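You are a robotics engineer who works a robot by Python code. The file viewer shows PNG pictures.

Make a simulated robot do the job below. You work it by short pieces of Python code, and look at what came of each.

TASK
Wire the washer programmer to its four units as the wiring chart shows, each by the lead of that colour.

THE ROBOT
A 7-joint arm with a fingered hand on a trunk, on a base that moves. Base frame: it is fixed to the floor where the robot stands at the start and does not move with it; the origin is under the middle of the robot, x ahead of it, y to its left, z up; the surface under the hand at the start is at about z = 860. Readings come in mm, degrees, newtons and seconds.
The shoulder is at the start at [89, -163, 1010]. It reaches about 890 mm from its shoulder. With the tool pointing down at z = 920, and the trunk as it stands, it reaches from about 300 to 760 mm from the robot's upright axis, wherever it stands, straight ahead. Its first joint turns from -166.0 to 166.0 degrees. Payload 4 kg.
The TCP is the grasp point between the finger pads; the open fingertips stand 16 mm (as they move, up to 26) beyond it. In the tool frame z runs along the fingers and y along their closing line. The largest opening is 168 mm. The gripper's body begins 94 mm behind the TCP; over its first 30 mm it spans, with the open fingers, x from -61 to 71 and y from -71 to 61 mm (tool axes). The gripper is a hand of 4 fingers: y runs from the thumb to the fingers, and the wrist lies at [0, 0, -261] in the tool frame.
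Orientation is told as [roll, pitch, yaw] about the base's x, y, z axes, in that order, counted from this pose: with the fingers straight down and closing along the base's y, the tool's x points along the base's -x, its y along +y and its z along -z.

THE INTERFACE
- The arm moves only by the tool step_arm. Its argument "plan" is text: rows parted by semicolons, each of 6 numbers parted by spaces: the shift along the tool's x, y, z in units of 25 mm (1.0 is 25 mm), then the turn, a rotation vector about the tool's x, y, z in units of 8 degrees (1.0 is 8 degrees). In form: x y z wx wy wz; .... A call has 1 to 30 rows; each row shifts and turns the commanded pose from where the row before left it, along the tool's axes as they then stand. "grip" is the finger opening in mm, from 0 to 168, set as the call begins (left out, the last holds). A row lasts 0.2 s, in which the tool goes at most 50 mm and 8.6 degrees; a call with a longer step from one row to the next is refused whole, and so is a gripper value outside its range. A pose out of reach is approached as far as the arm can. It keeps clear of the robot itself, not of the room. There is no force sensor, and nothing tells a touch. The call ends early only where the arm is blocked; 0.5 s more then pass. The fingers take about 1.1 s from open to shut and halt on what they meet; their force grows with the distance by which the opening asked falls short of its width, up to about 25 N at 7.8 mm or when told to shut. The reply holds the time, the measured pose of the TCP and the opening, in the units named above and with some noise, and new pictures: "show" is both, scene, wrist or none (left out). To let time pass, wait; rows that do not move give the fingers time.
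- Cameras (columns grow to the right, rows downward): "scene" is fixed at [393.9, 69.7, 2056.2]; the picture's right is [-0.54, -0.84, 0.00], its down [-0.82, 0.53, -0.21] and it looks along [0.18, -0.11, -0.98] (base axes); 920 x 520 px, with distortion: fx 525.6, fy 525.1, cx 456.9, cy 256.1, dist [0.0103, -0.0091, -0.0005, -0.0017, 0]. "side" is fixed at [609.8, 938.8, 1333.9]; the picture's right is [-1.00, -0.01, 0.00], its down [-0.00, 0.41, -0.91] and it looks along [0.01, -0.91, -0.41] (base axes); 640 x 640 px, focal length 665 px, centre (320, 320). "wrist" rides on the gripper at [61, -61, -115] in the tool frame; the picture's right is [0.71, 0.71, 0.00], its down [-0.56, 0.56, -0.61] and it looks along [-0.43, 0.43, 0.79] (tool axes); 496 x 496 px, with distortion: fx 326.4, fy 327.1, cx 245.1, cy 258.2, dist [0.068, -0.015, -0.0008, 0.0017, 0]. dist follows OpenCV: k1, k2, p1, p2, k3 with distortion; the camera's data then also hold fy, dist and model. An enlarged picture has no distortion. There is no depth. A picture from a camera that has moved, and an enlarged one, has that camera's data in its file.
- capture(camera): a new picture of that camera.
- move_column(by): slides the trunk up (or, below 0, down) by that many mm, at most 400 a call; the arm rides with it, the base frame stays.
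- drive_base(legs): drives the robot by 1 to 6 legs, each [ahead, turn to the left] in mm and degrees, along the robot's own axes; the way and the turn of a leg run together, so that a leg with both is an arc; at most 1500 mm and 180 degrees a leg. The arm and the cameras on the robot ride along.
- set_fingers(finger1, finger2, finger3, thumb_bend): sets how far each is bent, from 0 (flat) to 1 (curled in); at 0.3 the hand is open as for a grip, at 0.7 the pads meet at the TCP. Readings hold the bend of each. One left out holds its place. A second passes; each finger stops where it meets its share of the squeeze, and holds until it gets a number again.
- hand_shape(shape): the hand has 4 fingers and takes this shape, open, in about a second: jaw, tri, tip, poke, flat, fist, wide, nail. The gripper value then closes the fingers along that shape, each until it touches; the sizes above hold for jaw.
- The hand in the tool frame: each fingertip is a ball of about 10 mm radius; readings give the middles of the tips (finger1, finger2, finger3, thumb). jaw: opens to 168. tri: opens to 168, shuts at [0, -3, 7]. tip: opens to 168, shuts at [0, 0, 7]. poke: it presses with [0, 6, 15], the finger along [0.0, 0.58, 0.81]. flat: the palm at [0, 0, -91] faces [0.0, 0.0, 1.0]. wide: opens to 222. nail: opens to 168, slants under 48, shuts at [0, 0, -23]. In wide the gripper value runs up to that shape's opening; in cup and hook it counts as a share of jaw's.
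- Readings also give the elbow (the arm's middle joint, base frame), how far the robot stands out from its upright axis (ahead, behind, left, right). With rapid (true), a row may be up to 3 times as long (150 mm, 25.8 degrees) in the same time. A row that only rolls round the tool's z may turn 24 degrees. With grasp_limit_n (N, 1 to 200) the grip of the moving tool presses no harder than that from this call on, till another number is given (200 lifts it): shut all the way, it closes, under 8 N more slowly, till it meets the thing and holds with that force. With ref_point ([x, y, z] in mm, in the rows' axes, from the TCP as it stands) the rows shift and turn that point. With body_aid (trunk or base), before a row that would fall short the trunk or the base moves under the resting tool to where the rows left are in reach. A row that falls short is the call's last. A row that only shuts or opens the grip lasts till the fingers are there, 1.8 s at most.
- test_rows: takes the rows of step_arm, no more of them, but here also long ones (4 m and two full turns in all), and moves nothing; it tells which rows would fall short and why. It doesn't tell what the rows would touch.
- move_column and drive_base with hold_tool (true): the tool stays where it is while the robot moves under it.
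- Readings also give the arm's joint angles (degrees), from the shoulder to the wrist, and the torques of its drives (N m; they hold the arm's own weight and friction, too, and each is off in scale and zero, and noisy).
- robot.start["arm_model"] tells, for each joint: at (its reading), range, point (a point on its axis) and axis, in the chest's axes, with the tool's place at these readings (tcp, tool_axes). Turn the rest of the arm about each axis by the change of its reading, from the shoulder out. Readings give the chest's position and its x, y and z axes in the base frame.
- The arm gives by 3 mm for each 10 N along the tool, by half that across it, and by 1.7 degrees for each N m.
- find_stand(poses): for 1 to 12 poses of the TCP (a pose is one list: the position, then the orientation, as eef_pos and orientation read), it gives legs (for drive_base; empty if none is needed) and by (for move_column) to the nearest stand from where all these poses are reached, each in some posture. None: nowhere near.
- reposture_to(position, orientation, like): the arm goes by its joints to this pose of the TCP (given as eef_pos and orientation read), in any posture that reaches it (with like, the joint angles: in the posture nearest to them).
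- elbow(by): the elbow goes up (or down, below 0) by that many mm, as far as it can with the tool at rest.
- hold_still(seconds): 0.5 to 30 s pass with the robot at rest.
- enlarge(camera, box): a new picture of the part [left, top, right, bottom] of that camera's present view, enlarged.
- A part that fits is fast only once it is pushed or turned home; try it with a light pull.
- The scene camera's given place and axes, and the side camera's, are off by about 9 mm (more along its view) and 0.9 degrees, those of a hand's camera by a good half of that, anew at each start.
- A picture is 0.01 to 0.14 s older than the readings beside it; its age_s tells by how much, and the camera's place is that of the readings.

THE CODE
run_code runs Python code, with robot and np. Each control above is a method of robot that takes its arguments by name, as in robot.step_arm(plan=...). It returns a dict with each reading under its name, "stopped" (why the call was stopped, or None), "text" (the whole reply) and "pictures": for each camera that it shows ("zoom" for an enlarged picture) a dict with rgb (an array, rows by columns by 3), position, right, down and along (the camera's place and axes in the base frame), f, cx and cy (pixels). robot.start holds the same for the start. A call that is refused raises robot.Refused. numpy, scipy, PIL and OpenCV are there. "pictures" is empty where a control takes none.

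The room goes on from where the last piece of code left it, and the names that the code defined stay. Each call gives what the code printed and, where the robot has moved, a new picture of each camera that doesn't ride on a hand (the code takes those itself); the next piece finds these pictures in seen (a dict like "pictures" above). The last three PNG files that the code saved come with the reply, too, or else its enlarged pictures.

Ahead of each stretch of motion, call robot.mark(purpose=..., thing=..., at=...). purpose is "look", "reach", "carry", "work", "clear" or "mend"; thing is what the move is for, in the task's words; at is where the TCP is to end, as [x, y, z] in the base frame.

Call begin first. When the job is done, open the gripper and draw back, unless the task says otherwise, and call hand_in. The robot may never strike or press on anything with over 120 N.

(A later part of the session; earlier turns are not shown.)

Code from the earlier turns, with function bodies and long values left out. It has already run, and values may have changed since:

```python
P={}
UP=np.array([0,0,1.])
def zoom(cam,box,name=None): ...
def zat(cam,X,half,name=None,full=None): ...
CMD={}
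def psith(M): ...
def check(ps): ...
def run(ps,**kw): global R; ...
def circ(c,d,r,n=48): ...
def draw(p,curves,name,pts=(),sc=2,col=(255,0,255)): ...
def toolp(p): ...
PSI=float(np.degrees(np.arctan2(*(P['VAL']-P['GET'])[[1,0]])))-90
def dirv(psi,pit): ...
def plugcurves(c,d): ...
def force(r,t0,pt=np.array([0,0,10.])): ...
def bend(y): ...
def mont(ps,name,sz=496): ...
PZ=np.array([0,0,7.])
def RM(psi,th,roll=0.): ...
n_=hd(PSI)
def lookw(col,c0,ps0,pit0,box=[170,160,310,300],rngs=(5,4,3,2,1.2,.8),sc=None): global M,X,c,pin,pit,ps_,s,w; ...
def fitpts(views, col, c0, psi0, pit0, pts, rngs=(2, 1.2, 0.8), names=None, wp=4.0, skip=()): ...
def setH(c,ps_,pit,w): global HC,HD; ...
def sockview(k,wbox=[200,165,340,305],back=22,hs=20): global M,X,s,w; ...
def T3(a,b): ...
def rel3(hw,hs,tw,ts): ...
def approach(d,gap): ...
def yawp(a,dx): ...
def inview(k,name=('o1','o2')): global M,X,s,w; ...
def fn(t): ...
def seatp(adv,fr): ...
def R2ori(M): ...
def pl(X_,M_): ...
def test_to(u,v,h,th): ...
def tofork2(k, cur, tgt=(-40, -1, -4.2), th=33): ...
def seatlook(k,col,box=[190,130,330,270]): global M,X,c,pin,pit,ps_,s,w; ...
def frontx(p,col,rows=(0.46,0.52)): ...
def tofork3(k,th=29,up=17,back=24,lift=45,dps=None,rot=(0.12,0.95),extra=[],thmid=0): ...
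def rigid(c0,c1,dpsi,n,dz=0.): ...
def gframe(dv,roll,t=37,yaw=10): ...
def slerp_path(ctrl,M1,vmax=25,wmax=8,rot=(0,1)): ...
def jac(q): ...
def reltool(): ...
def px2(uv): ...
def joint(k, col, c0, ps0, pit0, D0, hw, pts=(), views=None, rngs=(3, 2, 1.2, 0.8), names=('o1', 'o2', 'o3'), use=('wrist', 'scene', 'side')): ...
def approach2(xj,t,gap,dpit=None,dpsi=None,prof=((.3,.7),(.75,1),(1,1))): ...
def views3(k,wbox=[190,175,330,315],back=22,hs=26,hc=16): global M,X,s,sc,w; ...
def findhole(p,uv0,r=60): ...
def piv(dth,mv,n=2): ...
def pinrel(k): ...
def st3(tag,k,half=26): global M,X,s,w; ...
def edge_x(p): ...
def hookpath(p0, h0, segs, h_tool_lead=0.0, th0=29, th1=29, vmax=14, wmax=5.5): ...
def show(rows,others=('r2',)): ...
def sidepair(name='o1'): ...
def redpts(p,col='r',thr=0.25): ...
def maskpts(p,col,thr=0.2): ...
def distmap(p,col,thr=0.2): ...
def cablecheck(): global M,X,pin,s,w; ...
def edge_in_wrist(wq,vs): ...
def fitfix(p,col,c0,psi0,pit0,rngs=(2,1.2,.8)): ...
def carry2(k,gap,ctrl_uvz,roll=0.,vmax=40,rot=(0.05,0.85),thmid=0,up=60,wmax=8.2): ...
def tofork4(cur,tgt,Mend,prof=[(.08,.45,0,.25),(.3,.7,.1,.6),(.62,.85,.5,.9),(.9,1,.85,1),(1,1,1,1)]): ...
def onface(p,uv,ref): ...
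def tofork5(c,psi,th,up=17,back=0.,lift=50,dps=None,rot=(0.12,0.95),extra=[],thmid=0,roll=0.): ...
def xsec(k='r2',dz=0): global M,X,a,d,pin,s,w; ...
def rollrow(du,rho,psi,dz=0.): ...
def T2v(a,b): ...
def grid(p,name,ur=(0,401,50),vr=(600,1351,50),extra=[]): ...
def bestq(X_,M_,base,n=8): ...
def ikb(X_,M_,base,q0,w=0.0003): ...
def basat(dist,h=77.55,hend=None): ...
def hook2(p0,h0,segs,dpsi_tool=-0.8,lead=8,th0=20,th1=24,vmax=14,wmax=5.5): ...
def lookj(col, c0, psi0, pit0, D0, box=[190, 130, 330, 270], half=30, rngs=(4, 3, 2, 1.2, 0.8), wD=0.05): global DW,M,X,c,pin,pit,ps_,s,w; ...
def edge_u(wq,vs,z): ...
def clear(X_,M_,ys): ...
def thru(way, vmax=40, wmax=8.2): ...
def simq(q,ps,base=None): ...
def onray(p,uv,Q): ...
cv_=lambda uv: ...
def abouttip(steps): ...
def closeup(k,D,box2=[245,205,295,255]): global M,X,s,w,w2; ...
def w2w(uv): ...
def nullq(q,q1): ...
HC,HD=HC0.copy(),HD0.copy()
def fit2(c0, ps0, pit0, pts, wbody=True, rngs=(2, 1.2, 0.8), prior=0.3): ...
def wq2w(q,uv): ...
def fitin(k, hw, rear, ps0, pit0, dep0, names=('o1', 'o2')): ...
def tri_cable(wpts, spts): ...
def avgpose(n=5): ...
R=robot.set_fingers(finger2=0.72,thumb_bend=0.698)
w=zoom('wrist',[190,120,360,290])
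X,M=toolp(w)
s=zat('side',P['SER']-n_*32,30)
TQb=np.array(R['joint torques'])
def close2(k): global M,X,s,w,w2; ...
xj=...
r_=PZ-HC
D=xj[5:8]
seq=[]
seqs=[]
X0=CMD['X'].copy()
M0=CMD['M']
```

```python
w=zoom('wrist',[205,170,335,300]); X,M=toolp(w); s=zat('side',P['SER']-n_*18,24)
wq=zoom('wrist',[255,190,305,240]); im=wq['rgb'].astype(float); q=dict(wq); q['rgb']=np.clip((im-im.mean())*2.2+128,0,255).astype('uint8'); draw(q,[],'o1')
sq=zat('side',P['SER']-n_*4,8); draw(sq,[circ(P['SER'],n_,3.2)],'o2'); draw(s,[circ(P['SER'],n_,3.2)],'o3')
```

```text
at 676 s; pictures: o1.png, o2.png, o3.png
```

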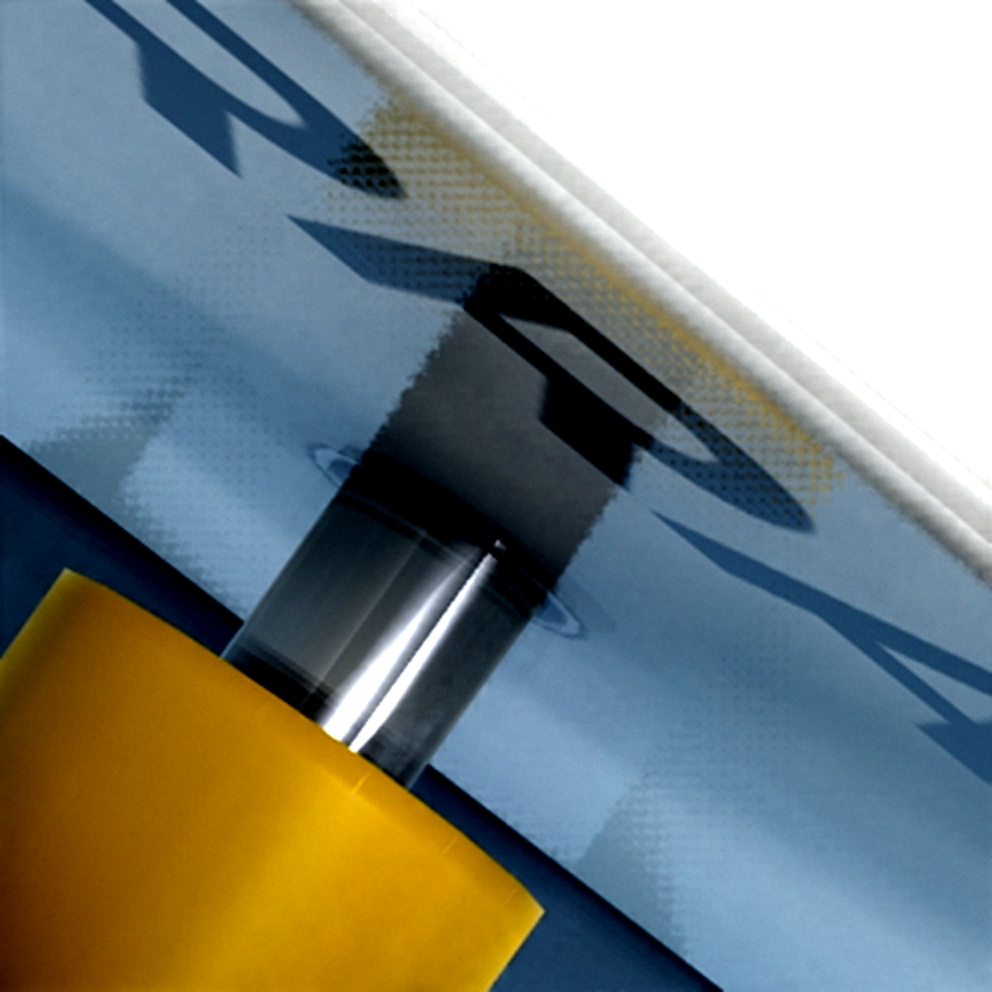

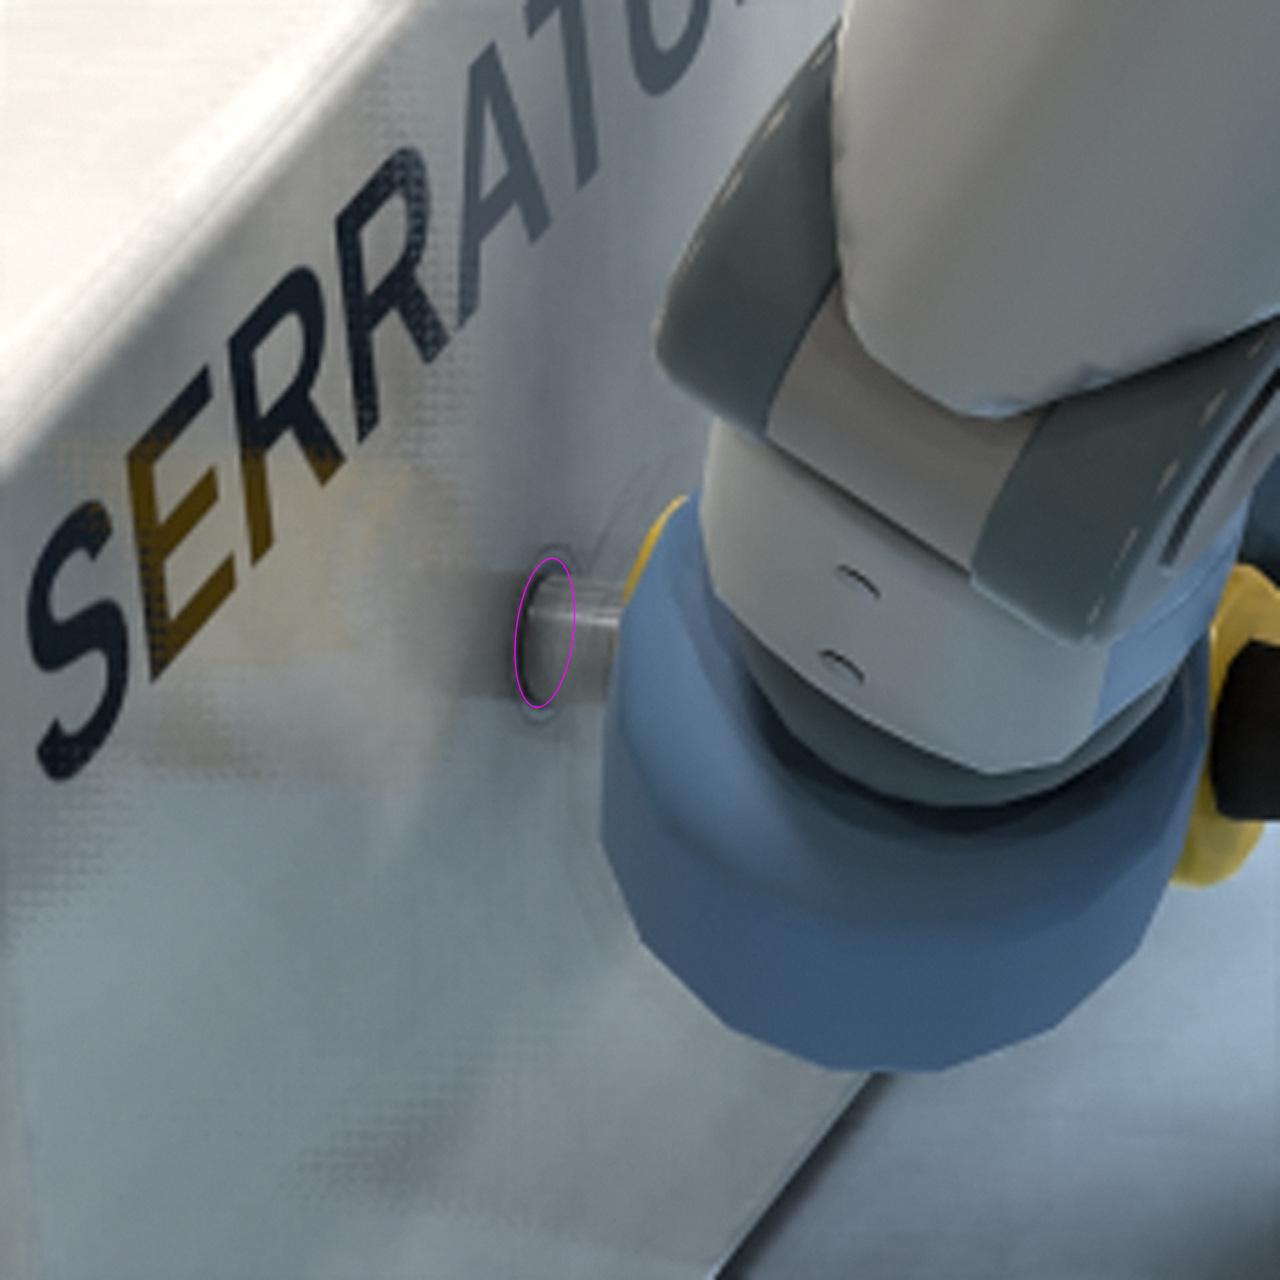

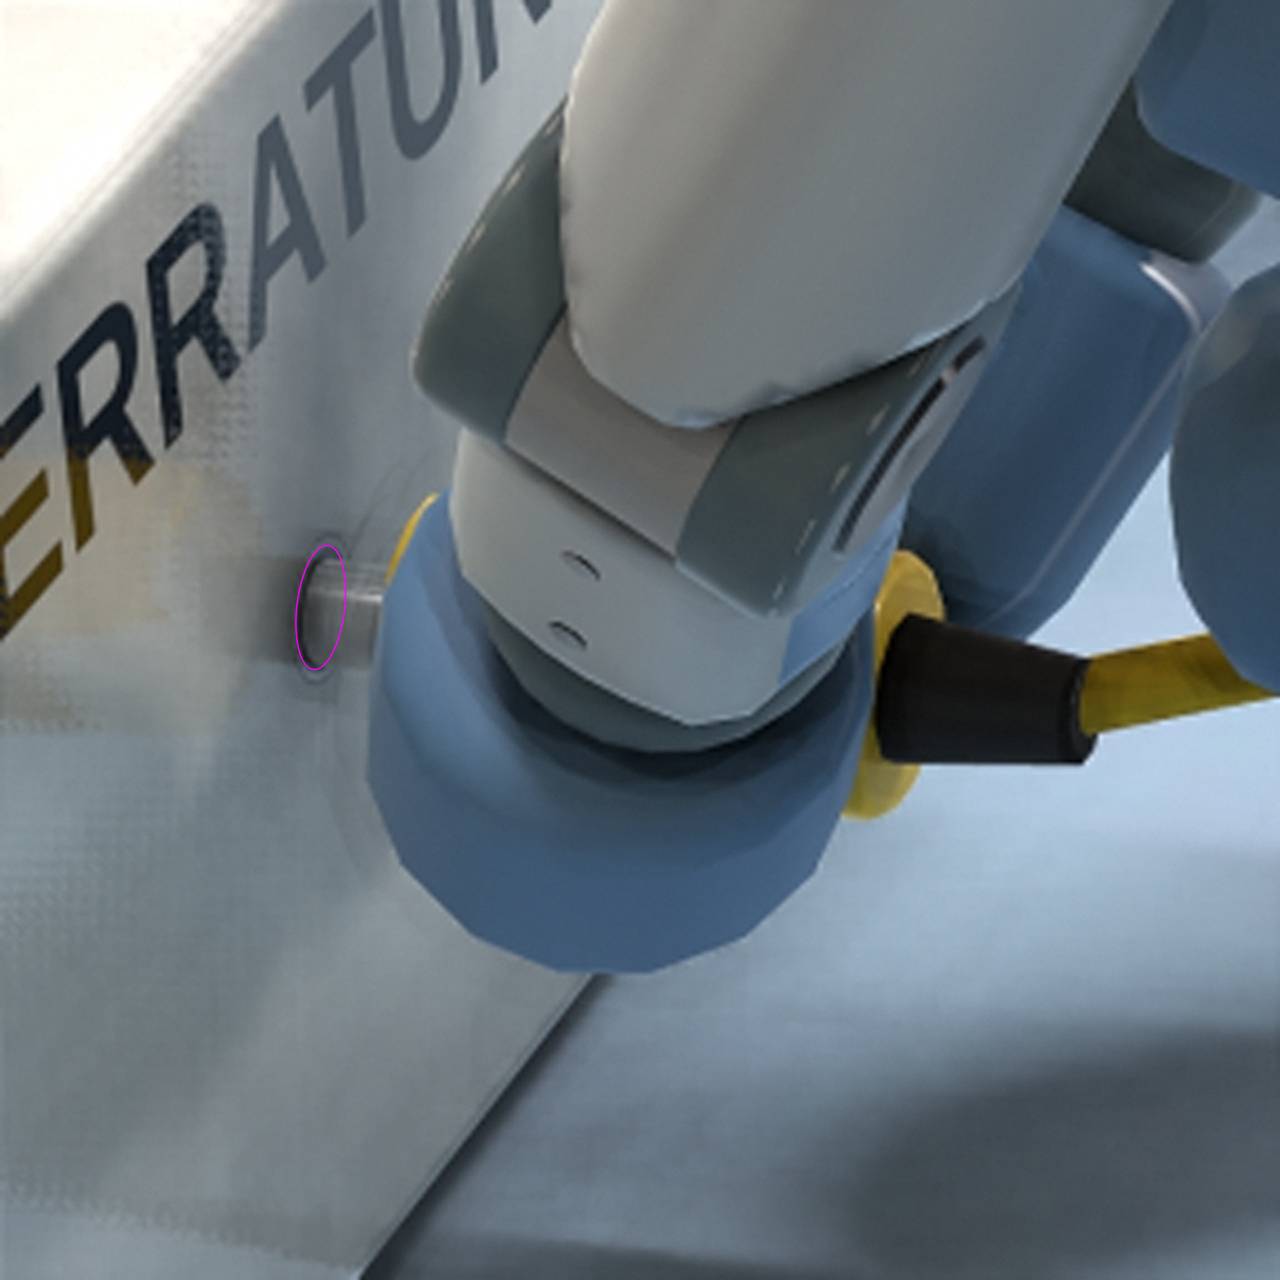

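```python
hw=wq2w(wq,(446*800/992,540*800/992))
xj=fitin('SER',hw,(882,686),-13,3,3.3); setH(xj[:3]+xj[5:8],xj[3],xj[4],w); pinrel('SER')
mid=(np.array(R['fingertips'][1])+np.array(R['fingertips'][3]))/2; r_=mid-HC; print('ahead %.1f above %.1f'%(r_@HD,np.cross(HD,[0,1,0])@r_),R['fingertips'])
```

```text
depth 3.95 psi -12.8 pit 2.2 D [0.5 2.2 1.8] res 0.03
HC [ 2.7   2.69 13.31] HD [ 0.88 -0.06  0.47] yaw rel 3.4 tilt rel 27.9
pinch rel socket -23.8 3.2 3.4  rel rear centre 7.5 3.0 4.6
ahead -4.3 above -2.7 [[-23.1, 0.4, -52.2], [0.1, 18.6, 9.7], [-24.1, -0.3, -24.7], [0.4, -8.1, 8.3]]
at 676 s; pictures: o1.png, o2.png
```

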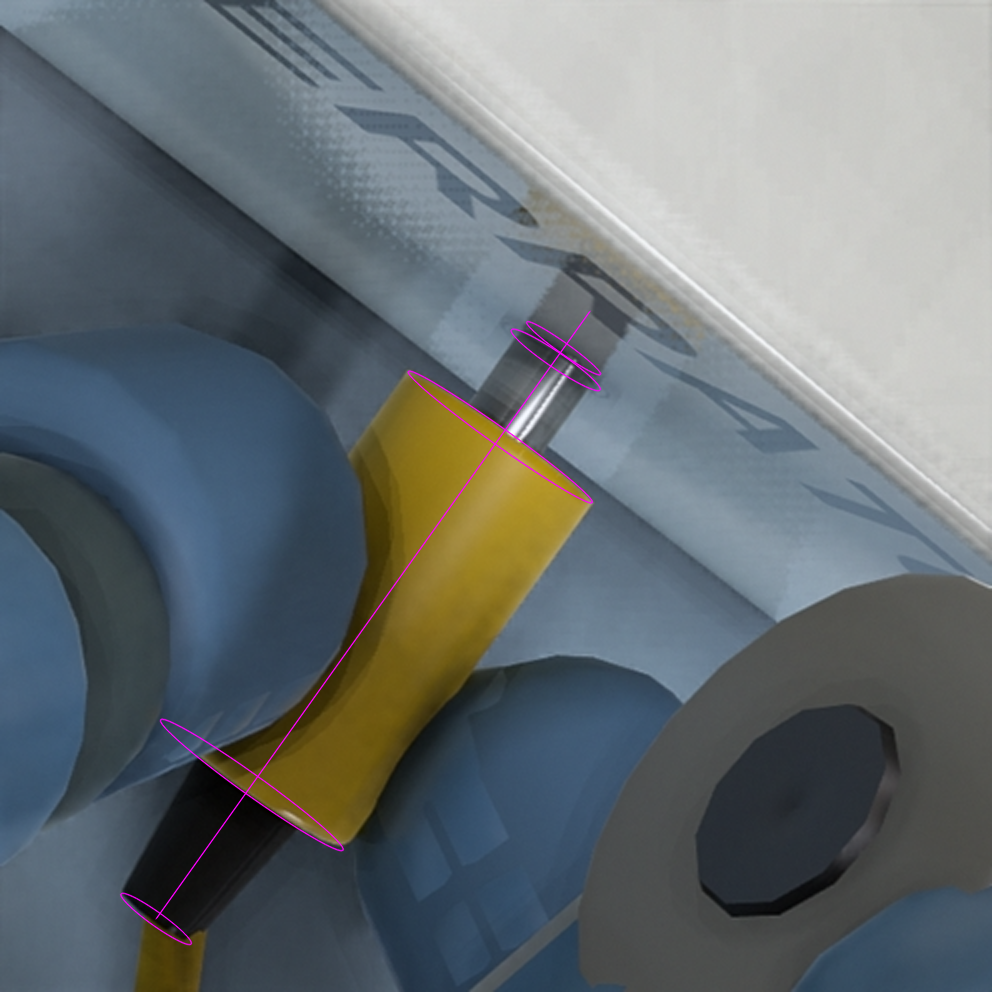

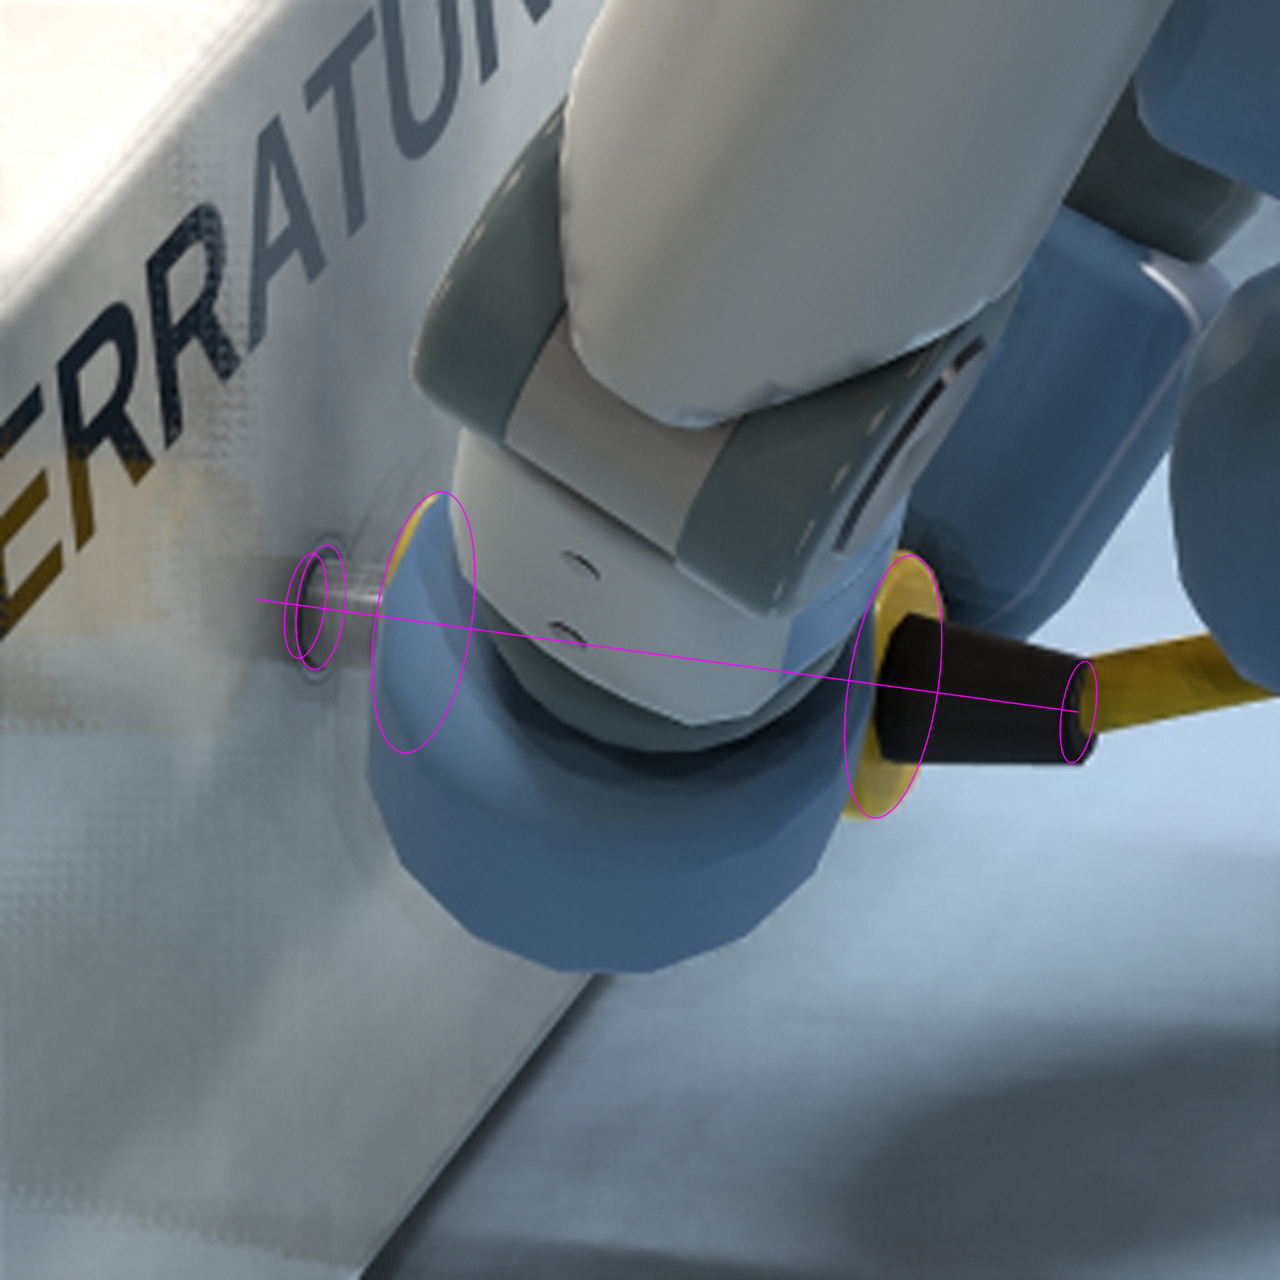

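```python
run([(CMD['X']-n_*1.4,CMD['M'])]); print(force(R,TQb))
R=robot.set_fingers(finger2=bend(23.5),thumb_bend=bend(16)); st3('open','SER',24); TQb=np.array(R['joint torques'])
mont(seqs[-2:],'o2',800); mont(seq[-2:],'o1',800)
```

```text
t 676.2 pos [768.3, 146.2, 911.8] err [-2.11, 3.05, -0.63] [0.18, -0.2, -0.04] q [66.6, -69.9, 35.6, 91.8, 14.9, 24.5, 108.4] stopped None
[-1.5  0.4 -0.2]
open 677.4 pinch rel socket (wrist frame) -23.1 6.7 4.6 [-0.2, 26.7, 7.3] [-0.2, -16.2, 7.4] [ 0.8  0.2 -0.7]
at 677 s; pictures: scene, side, o2.png, o1.png
```

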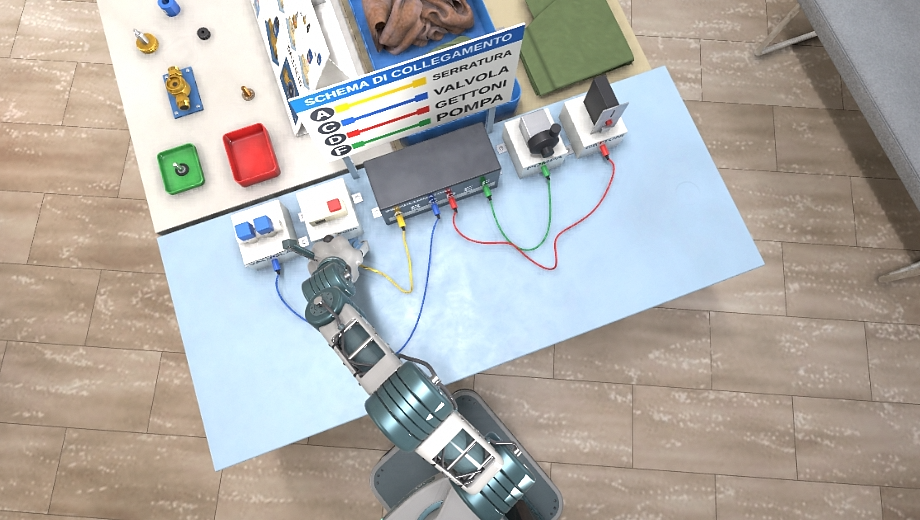

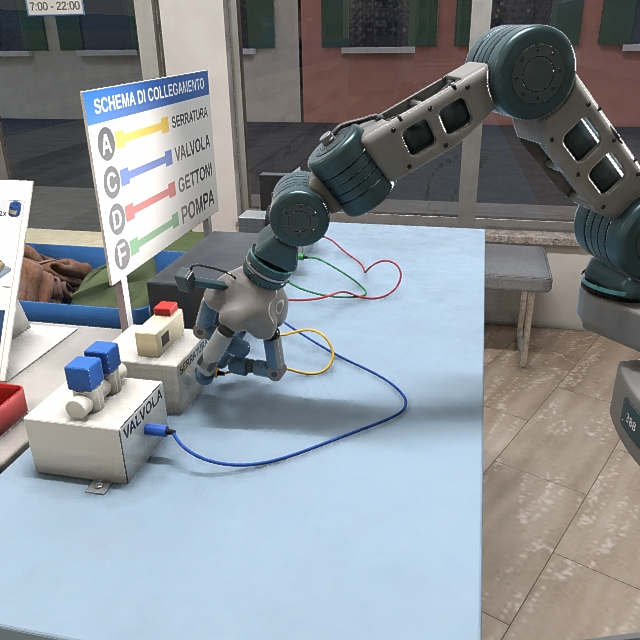

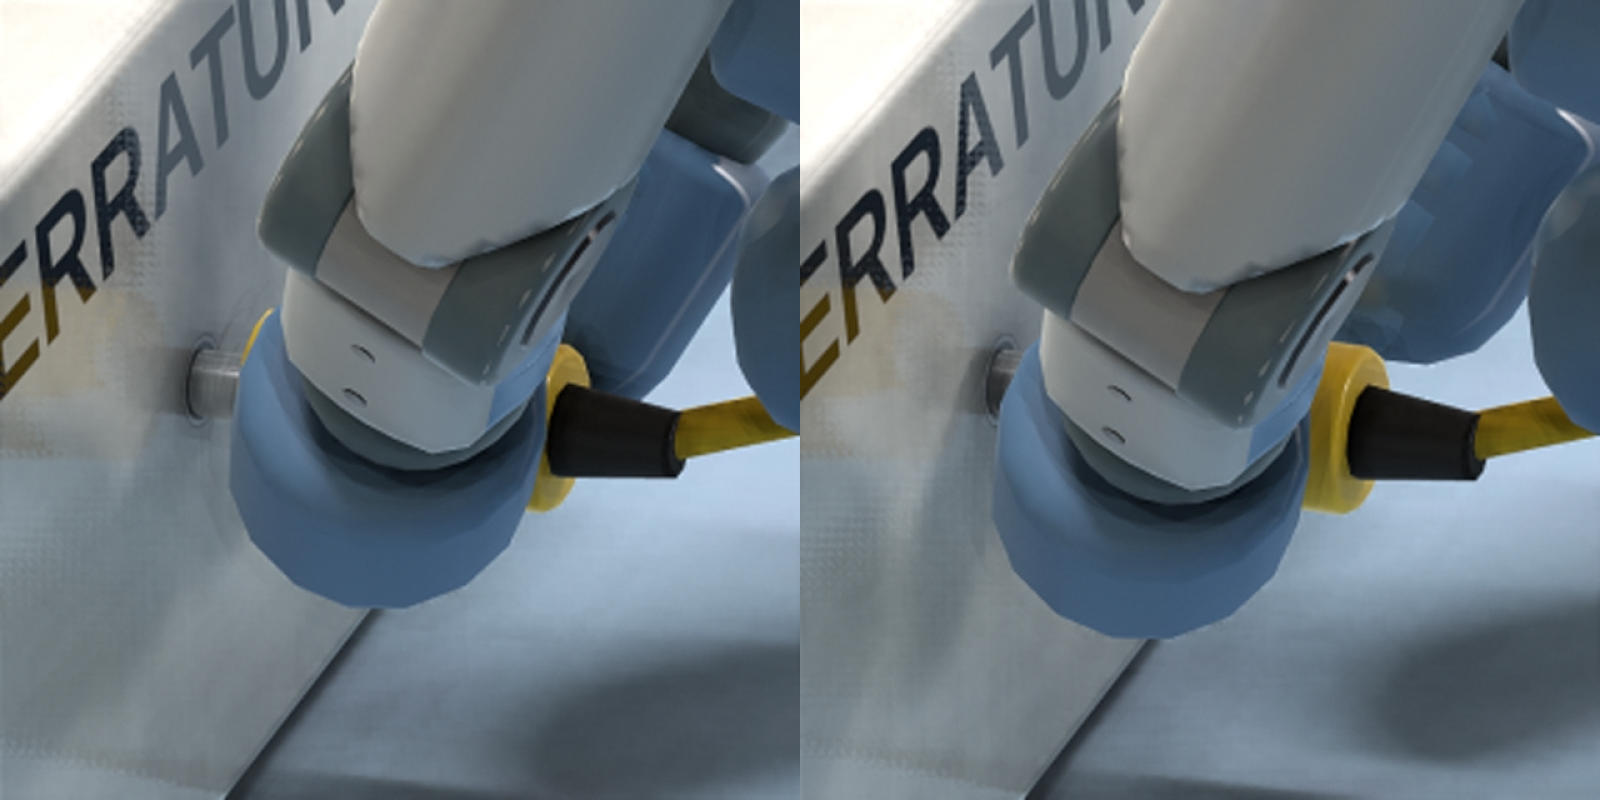

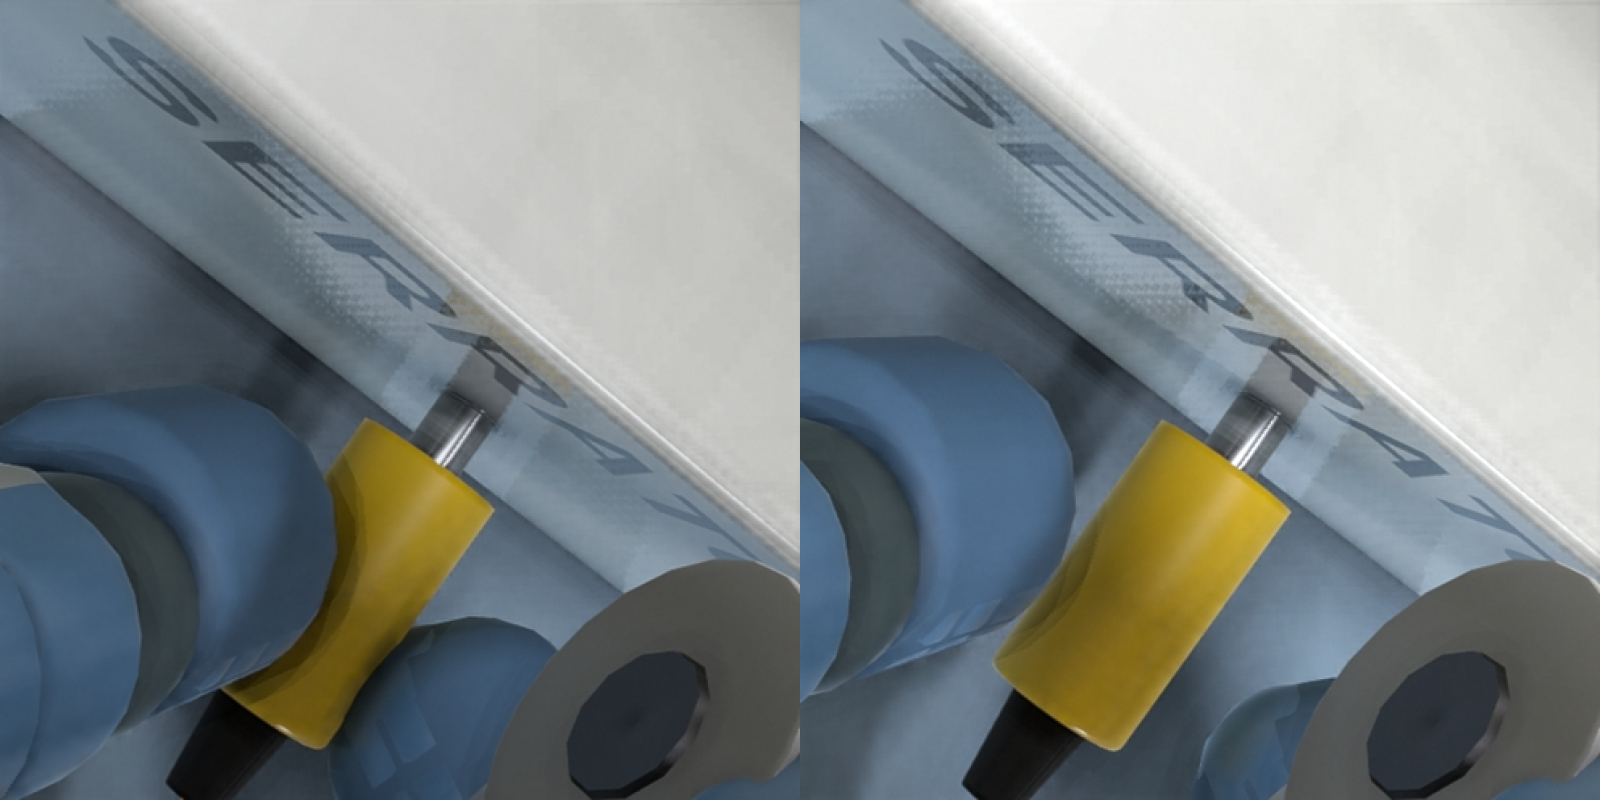

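```python
rows=tofork4((-23.8,3.4,3.4),(-40.5,0,-0.8),RM(PSI,28,0),prof=[(.2,.15,.05,.3),(.55,.45,.35,.7),(.88,.9,.85,1),(1,1,1,1)])
print(check(rows).split('\n')[0])
robot.mark(purpose='work',thing='second yellow plug: press home in SERRATURA',at=rows[-1][0].round().tolist())
run(rows,grasp_limit_n=25); TQb=np.array(R['joint torques'])
w=zoom('wrist',[190,130,340,280]); X,M=toolp(w); s=zat('side',P['SER']-n_*22,24); D=xj[5:8].copy()
draw(w,plugcurves(xj[:3]+D,dirv(xj[3],xj[4]))+[circ(P['SER']+D,n_,3.2)],'o1'); draw(s,plugcurves(xj[:3],dirv(xj[3],xj[4]))+[circ(P['SER'],n_,3.2)],'o2'); print(R['fingertips'][1::2])
```

```text
every row is in reach
t 678.7 pos [751.8, 146.7, 906.8] err [-1.73, 3.55, -1.55] [-0.04, 0.21, -0.23] q [68.2, -70.2, 34.1, 94.0, 11.8, 25.5, 105.5] stopped None
[[-0.3, 23.6, 6.2], [-0.2, -16.2, 7.4]]
at 679 s; pictures: scene, side, o1.png, o2.png
```

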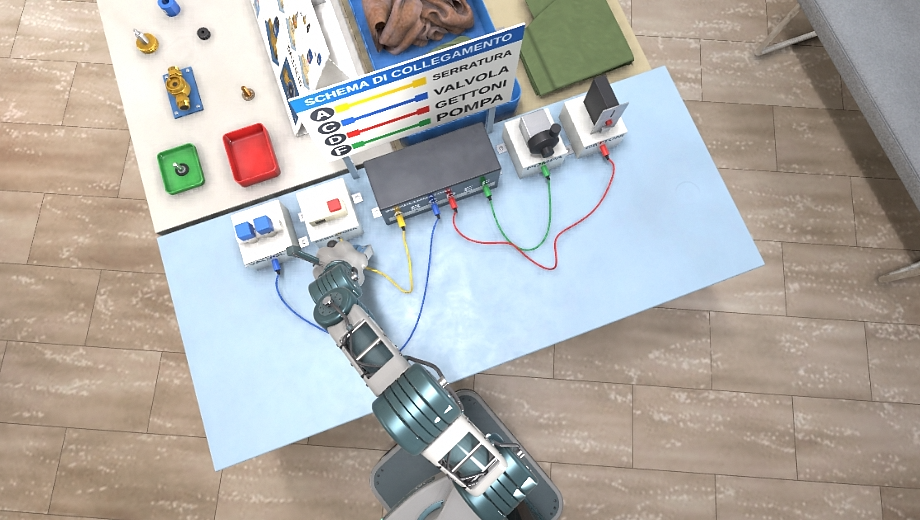

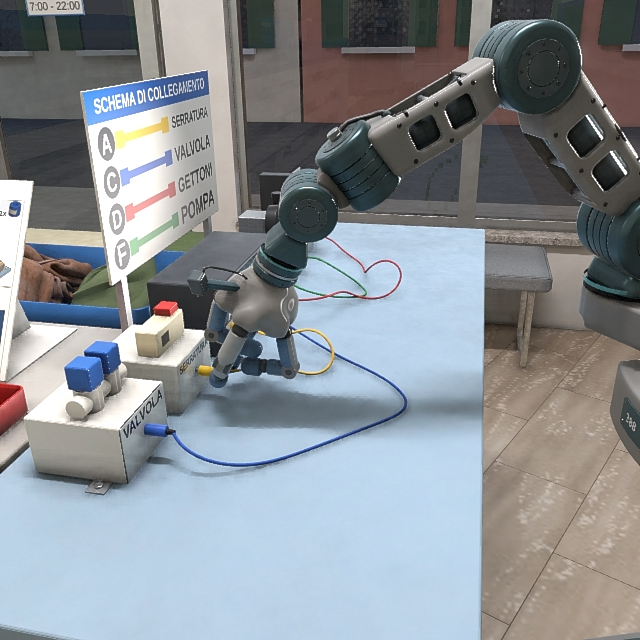

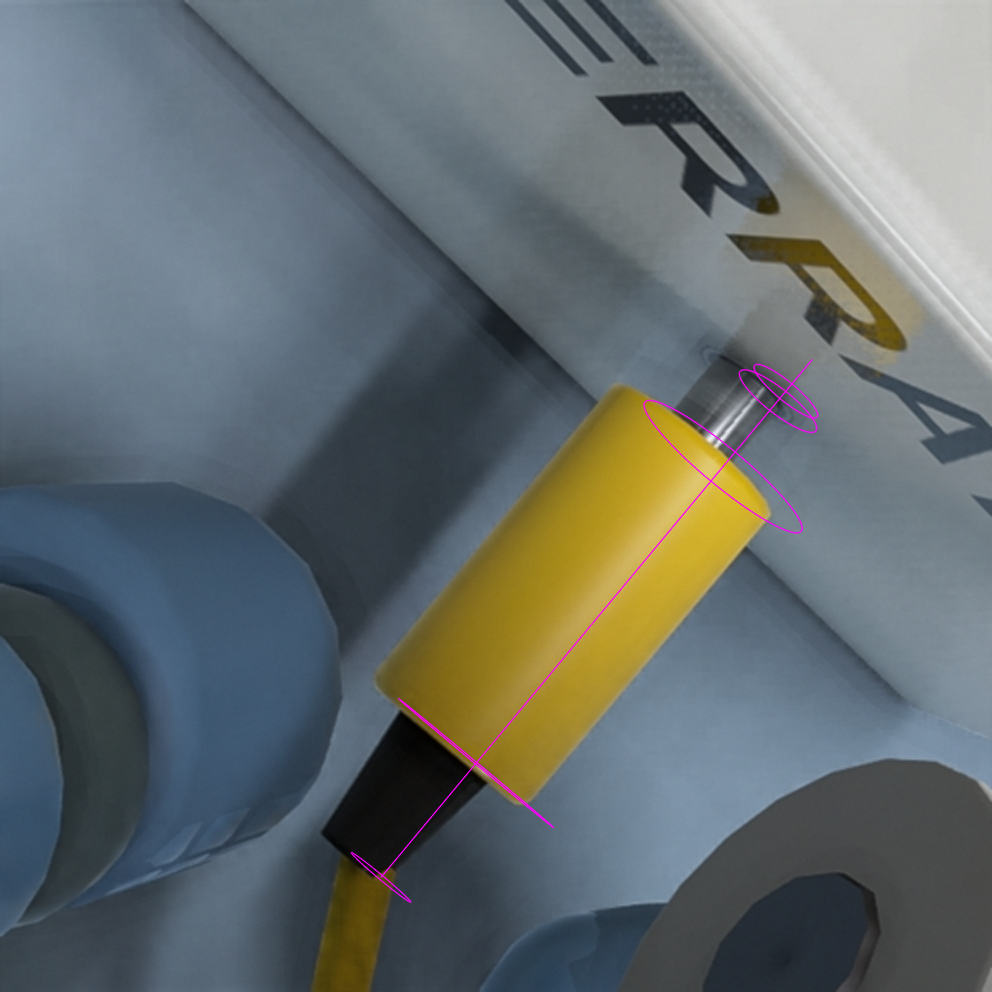

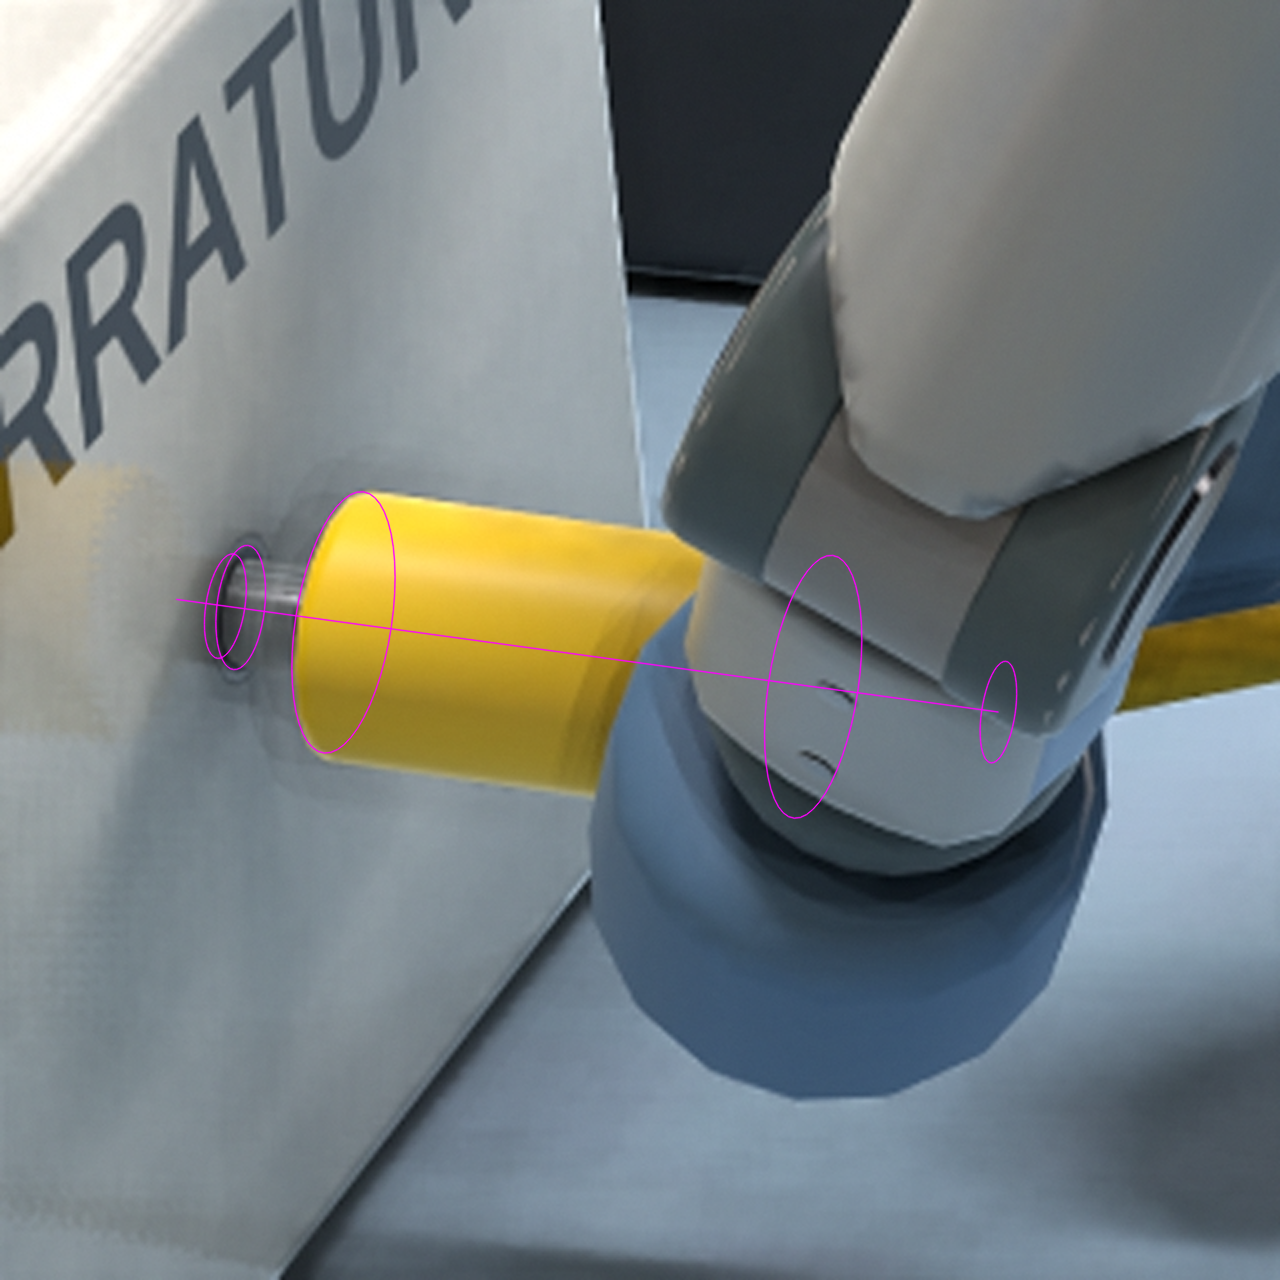

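```python
xj=fitin('SER',(749,386),None,-12.8,2.2,3.95); cur,rr=pinrel('SER'); D=xj[5:8].copy()
```

```text
depth 3.98 psi -13.3 pit 2.2 D [0.5 4.1 0.9] res 0.05
pinch rel socket -39.7 0.4 -0.5  rel rear centre -8.5 -0.1 0.7
at 679 s; pictures: o1.png, o2.png
```

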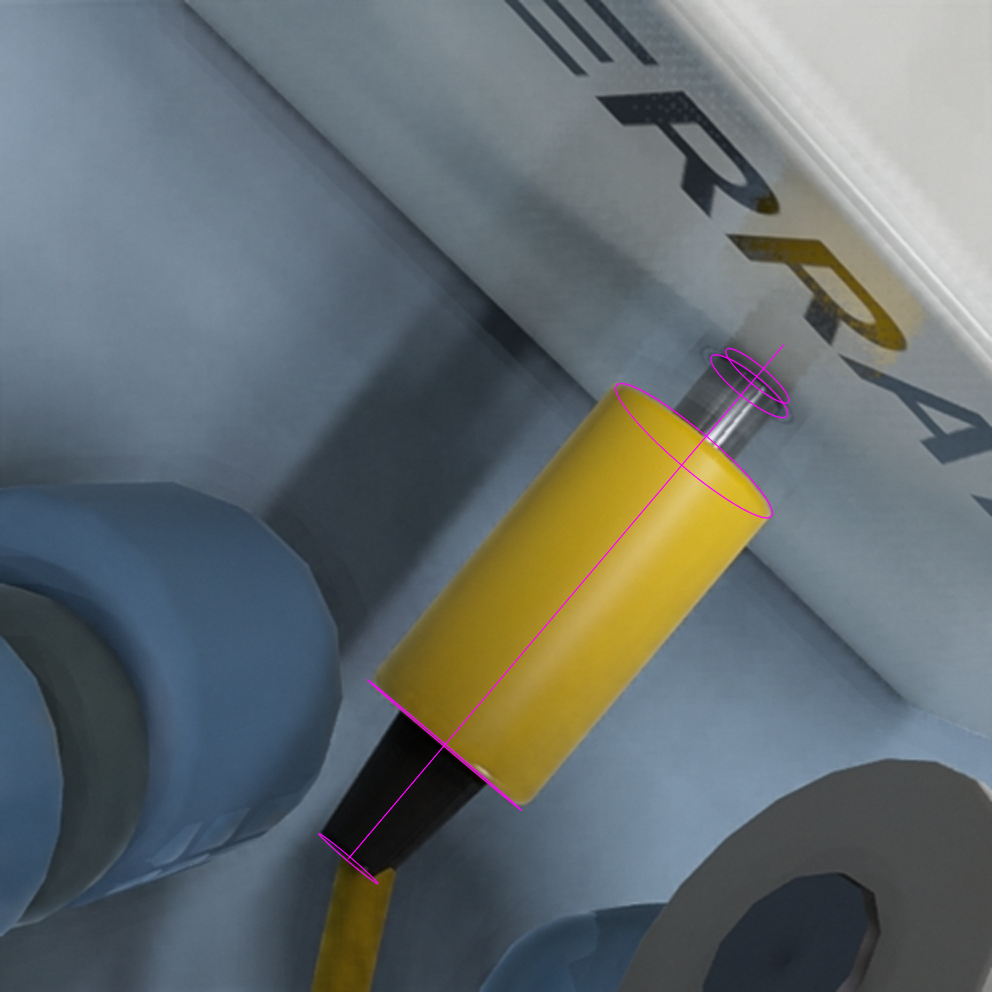

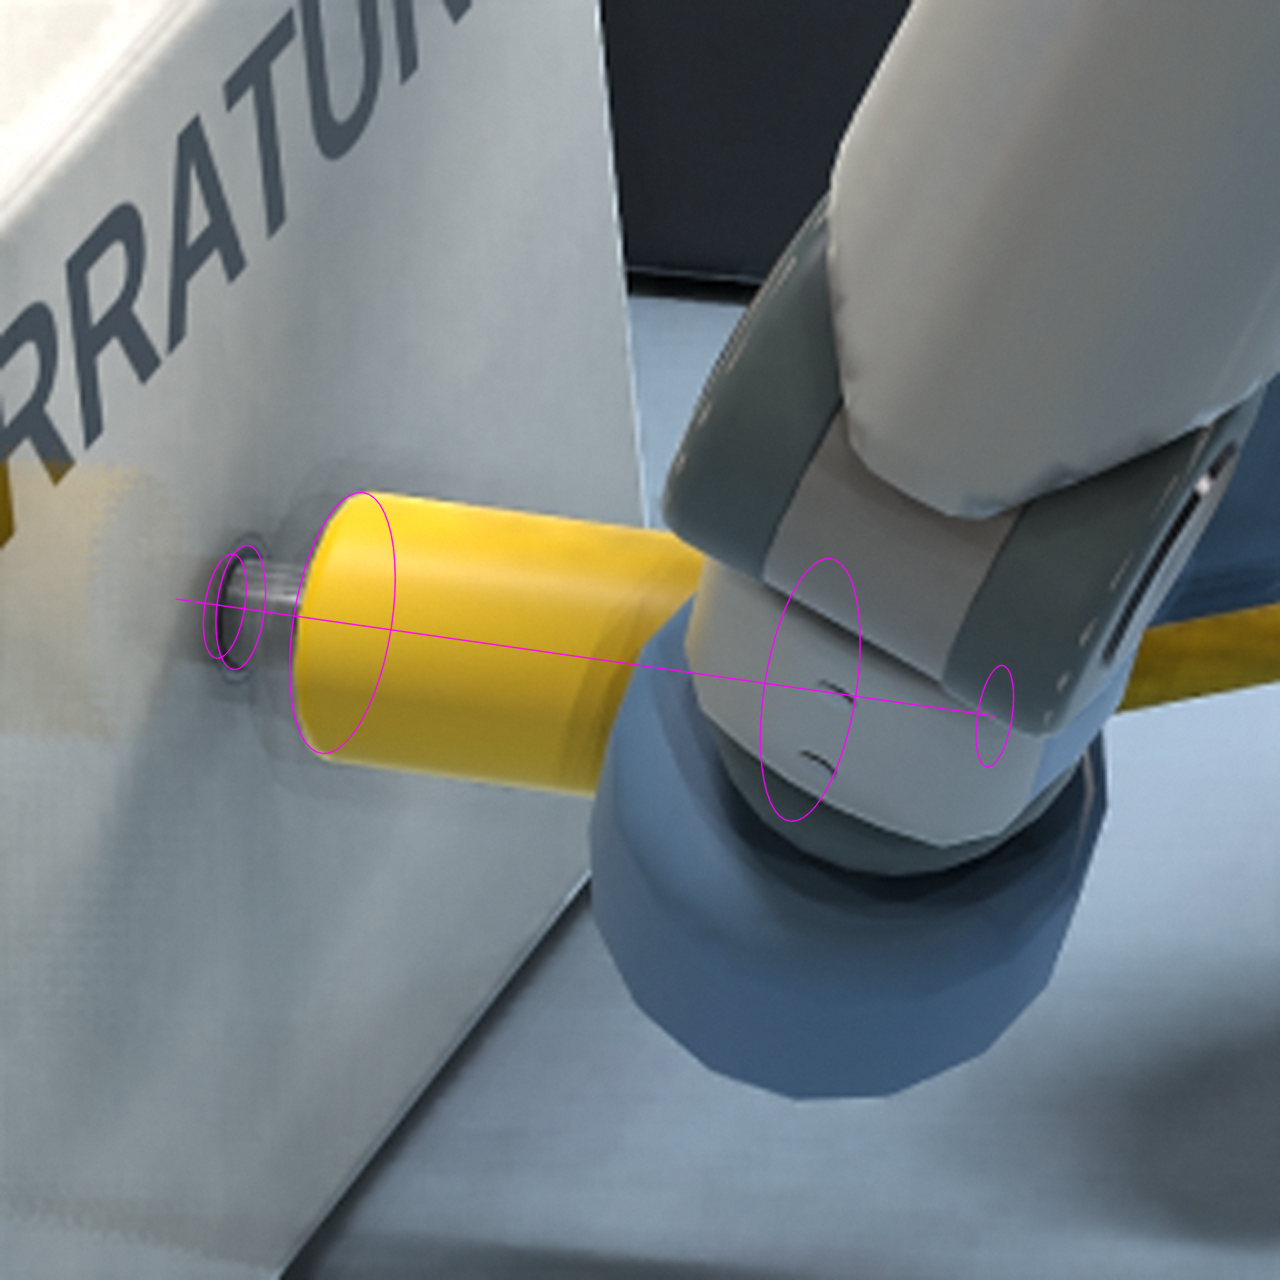

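```python
seq=[];seqs=[]
R=robot.set_fingers(finger2=bend(10),thumb_bend=bend(10)); st3('closed','SER',24)
if abs(R['fingertips'][1][1]+R['fingertips'][3][1])<5:
    rows=[(CMD['X']+n_*a+UP*b,CMD['M']) for a,b in [(3.5,0.2),(7,0.5),(10,0.8),(12.5,1.1),(15,1.3)]]
    run(rows); st3('pushed','SER',24)
mont(seqs[-2:],'o2',800); mont(seq[-2:],'o1',800)
```

```text
closed 679.6 pinch rel socket (wrist frame) -40.1 4.6 0.3 [-0.4, 13.2, 6.5] [0.5, -10.5, 7.2] [ 0.2 -0.1 -0.2]
t 681.1 pos [762.2, 143.7, 907.7] err [-5.98, 3.78, -1.95] [-0.07, 0.53, -0.18] q [66.8, -67.8, 35.6, 91.3, 11.3, 27.1, 104.6] stopped None
pushed 681.1 pinch rel socket (wrist frame) -30.4 3.4 1.1 [-0.5, 11.3, 6.6] [0.3, -12.7, 6.0] [-11.5  -0.6   2.2]
at 681 s; pictures: scene, side, o2.png, o1.png
```

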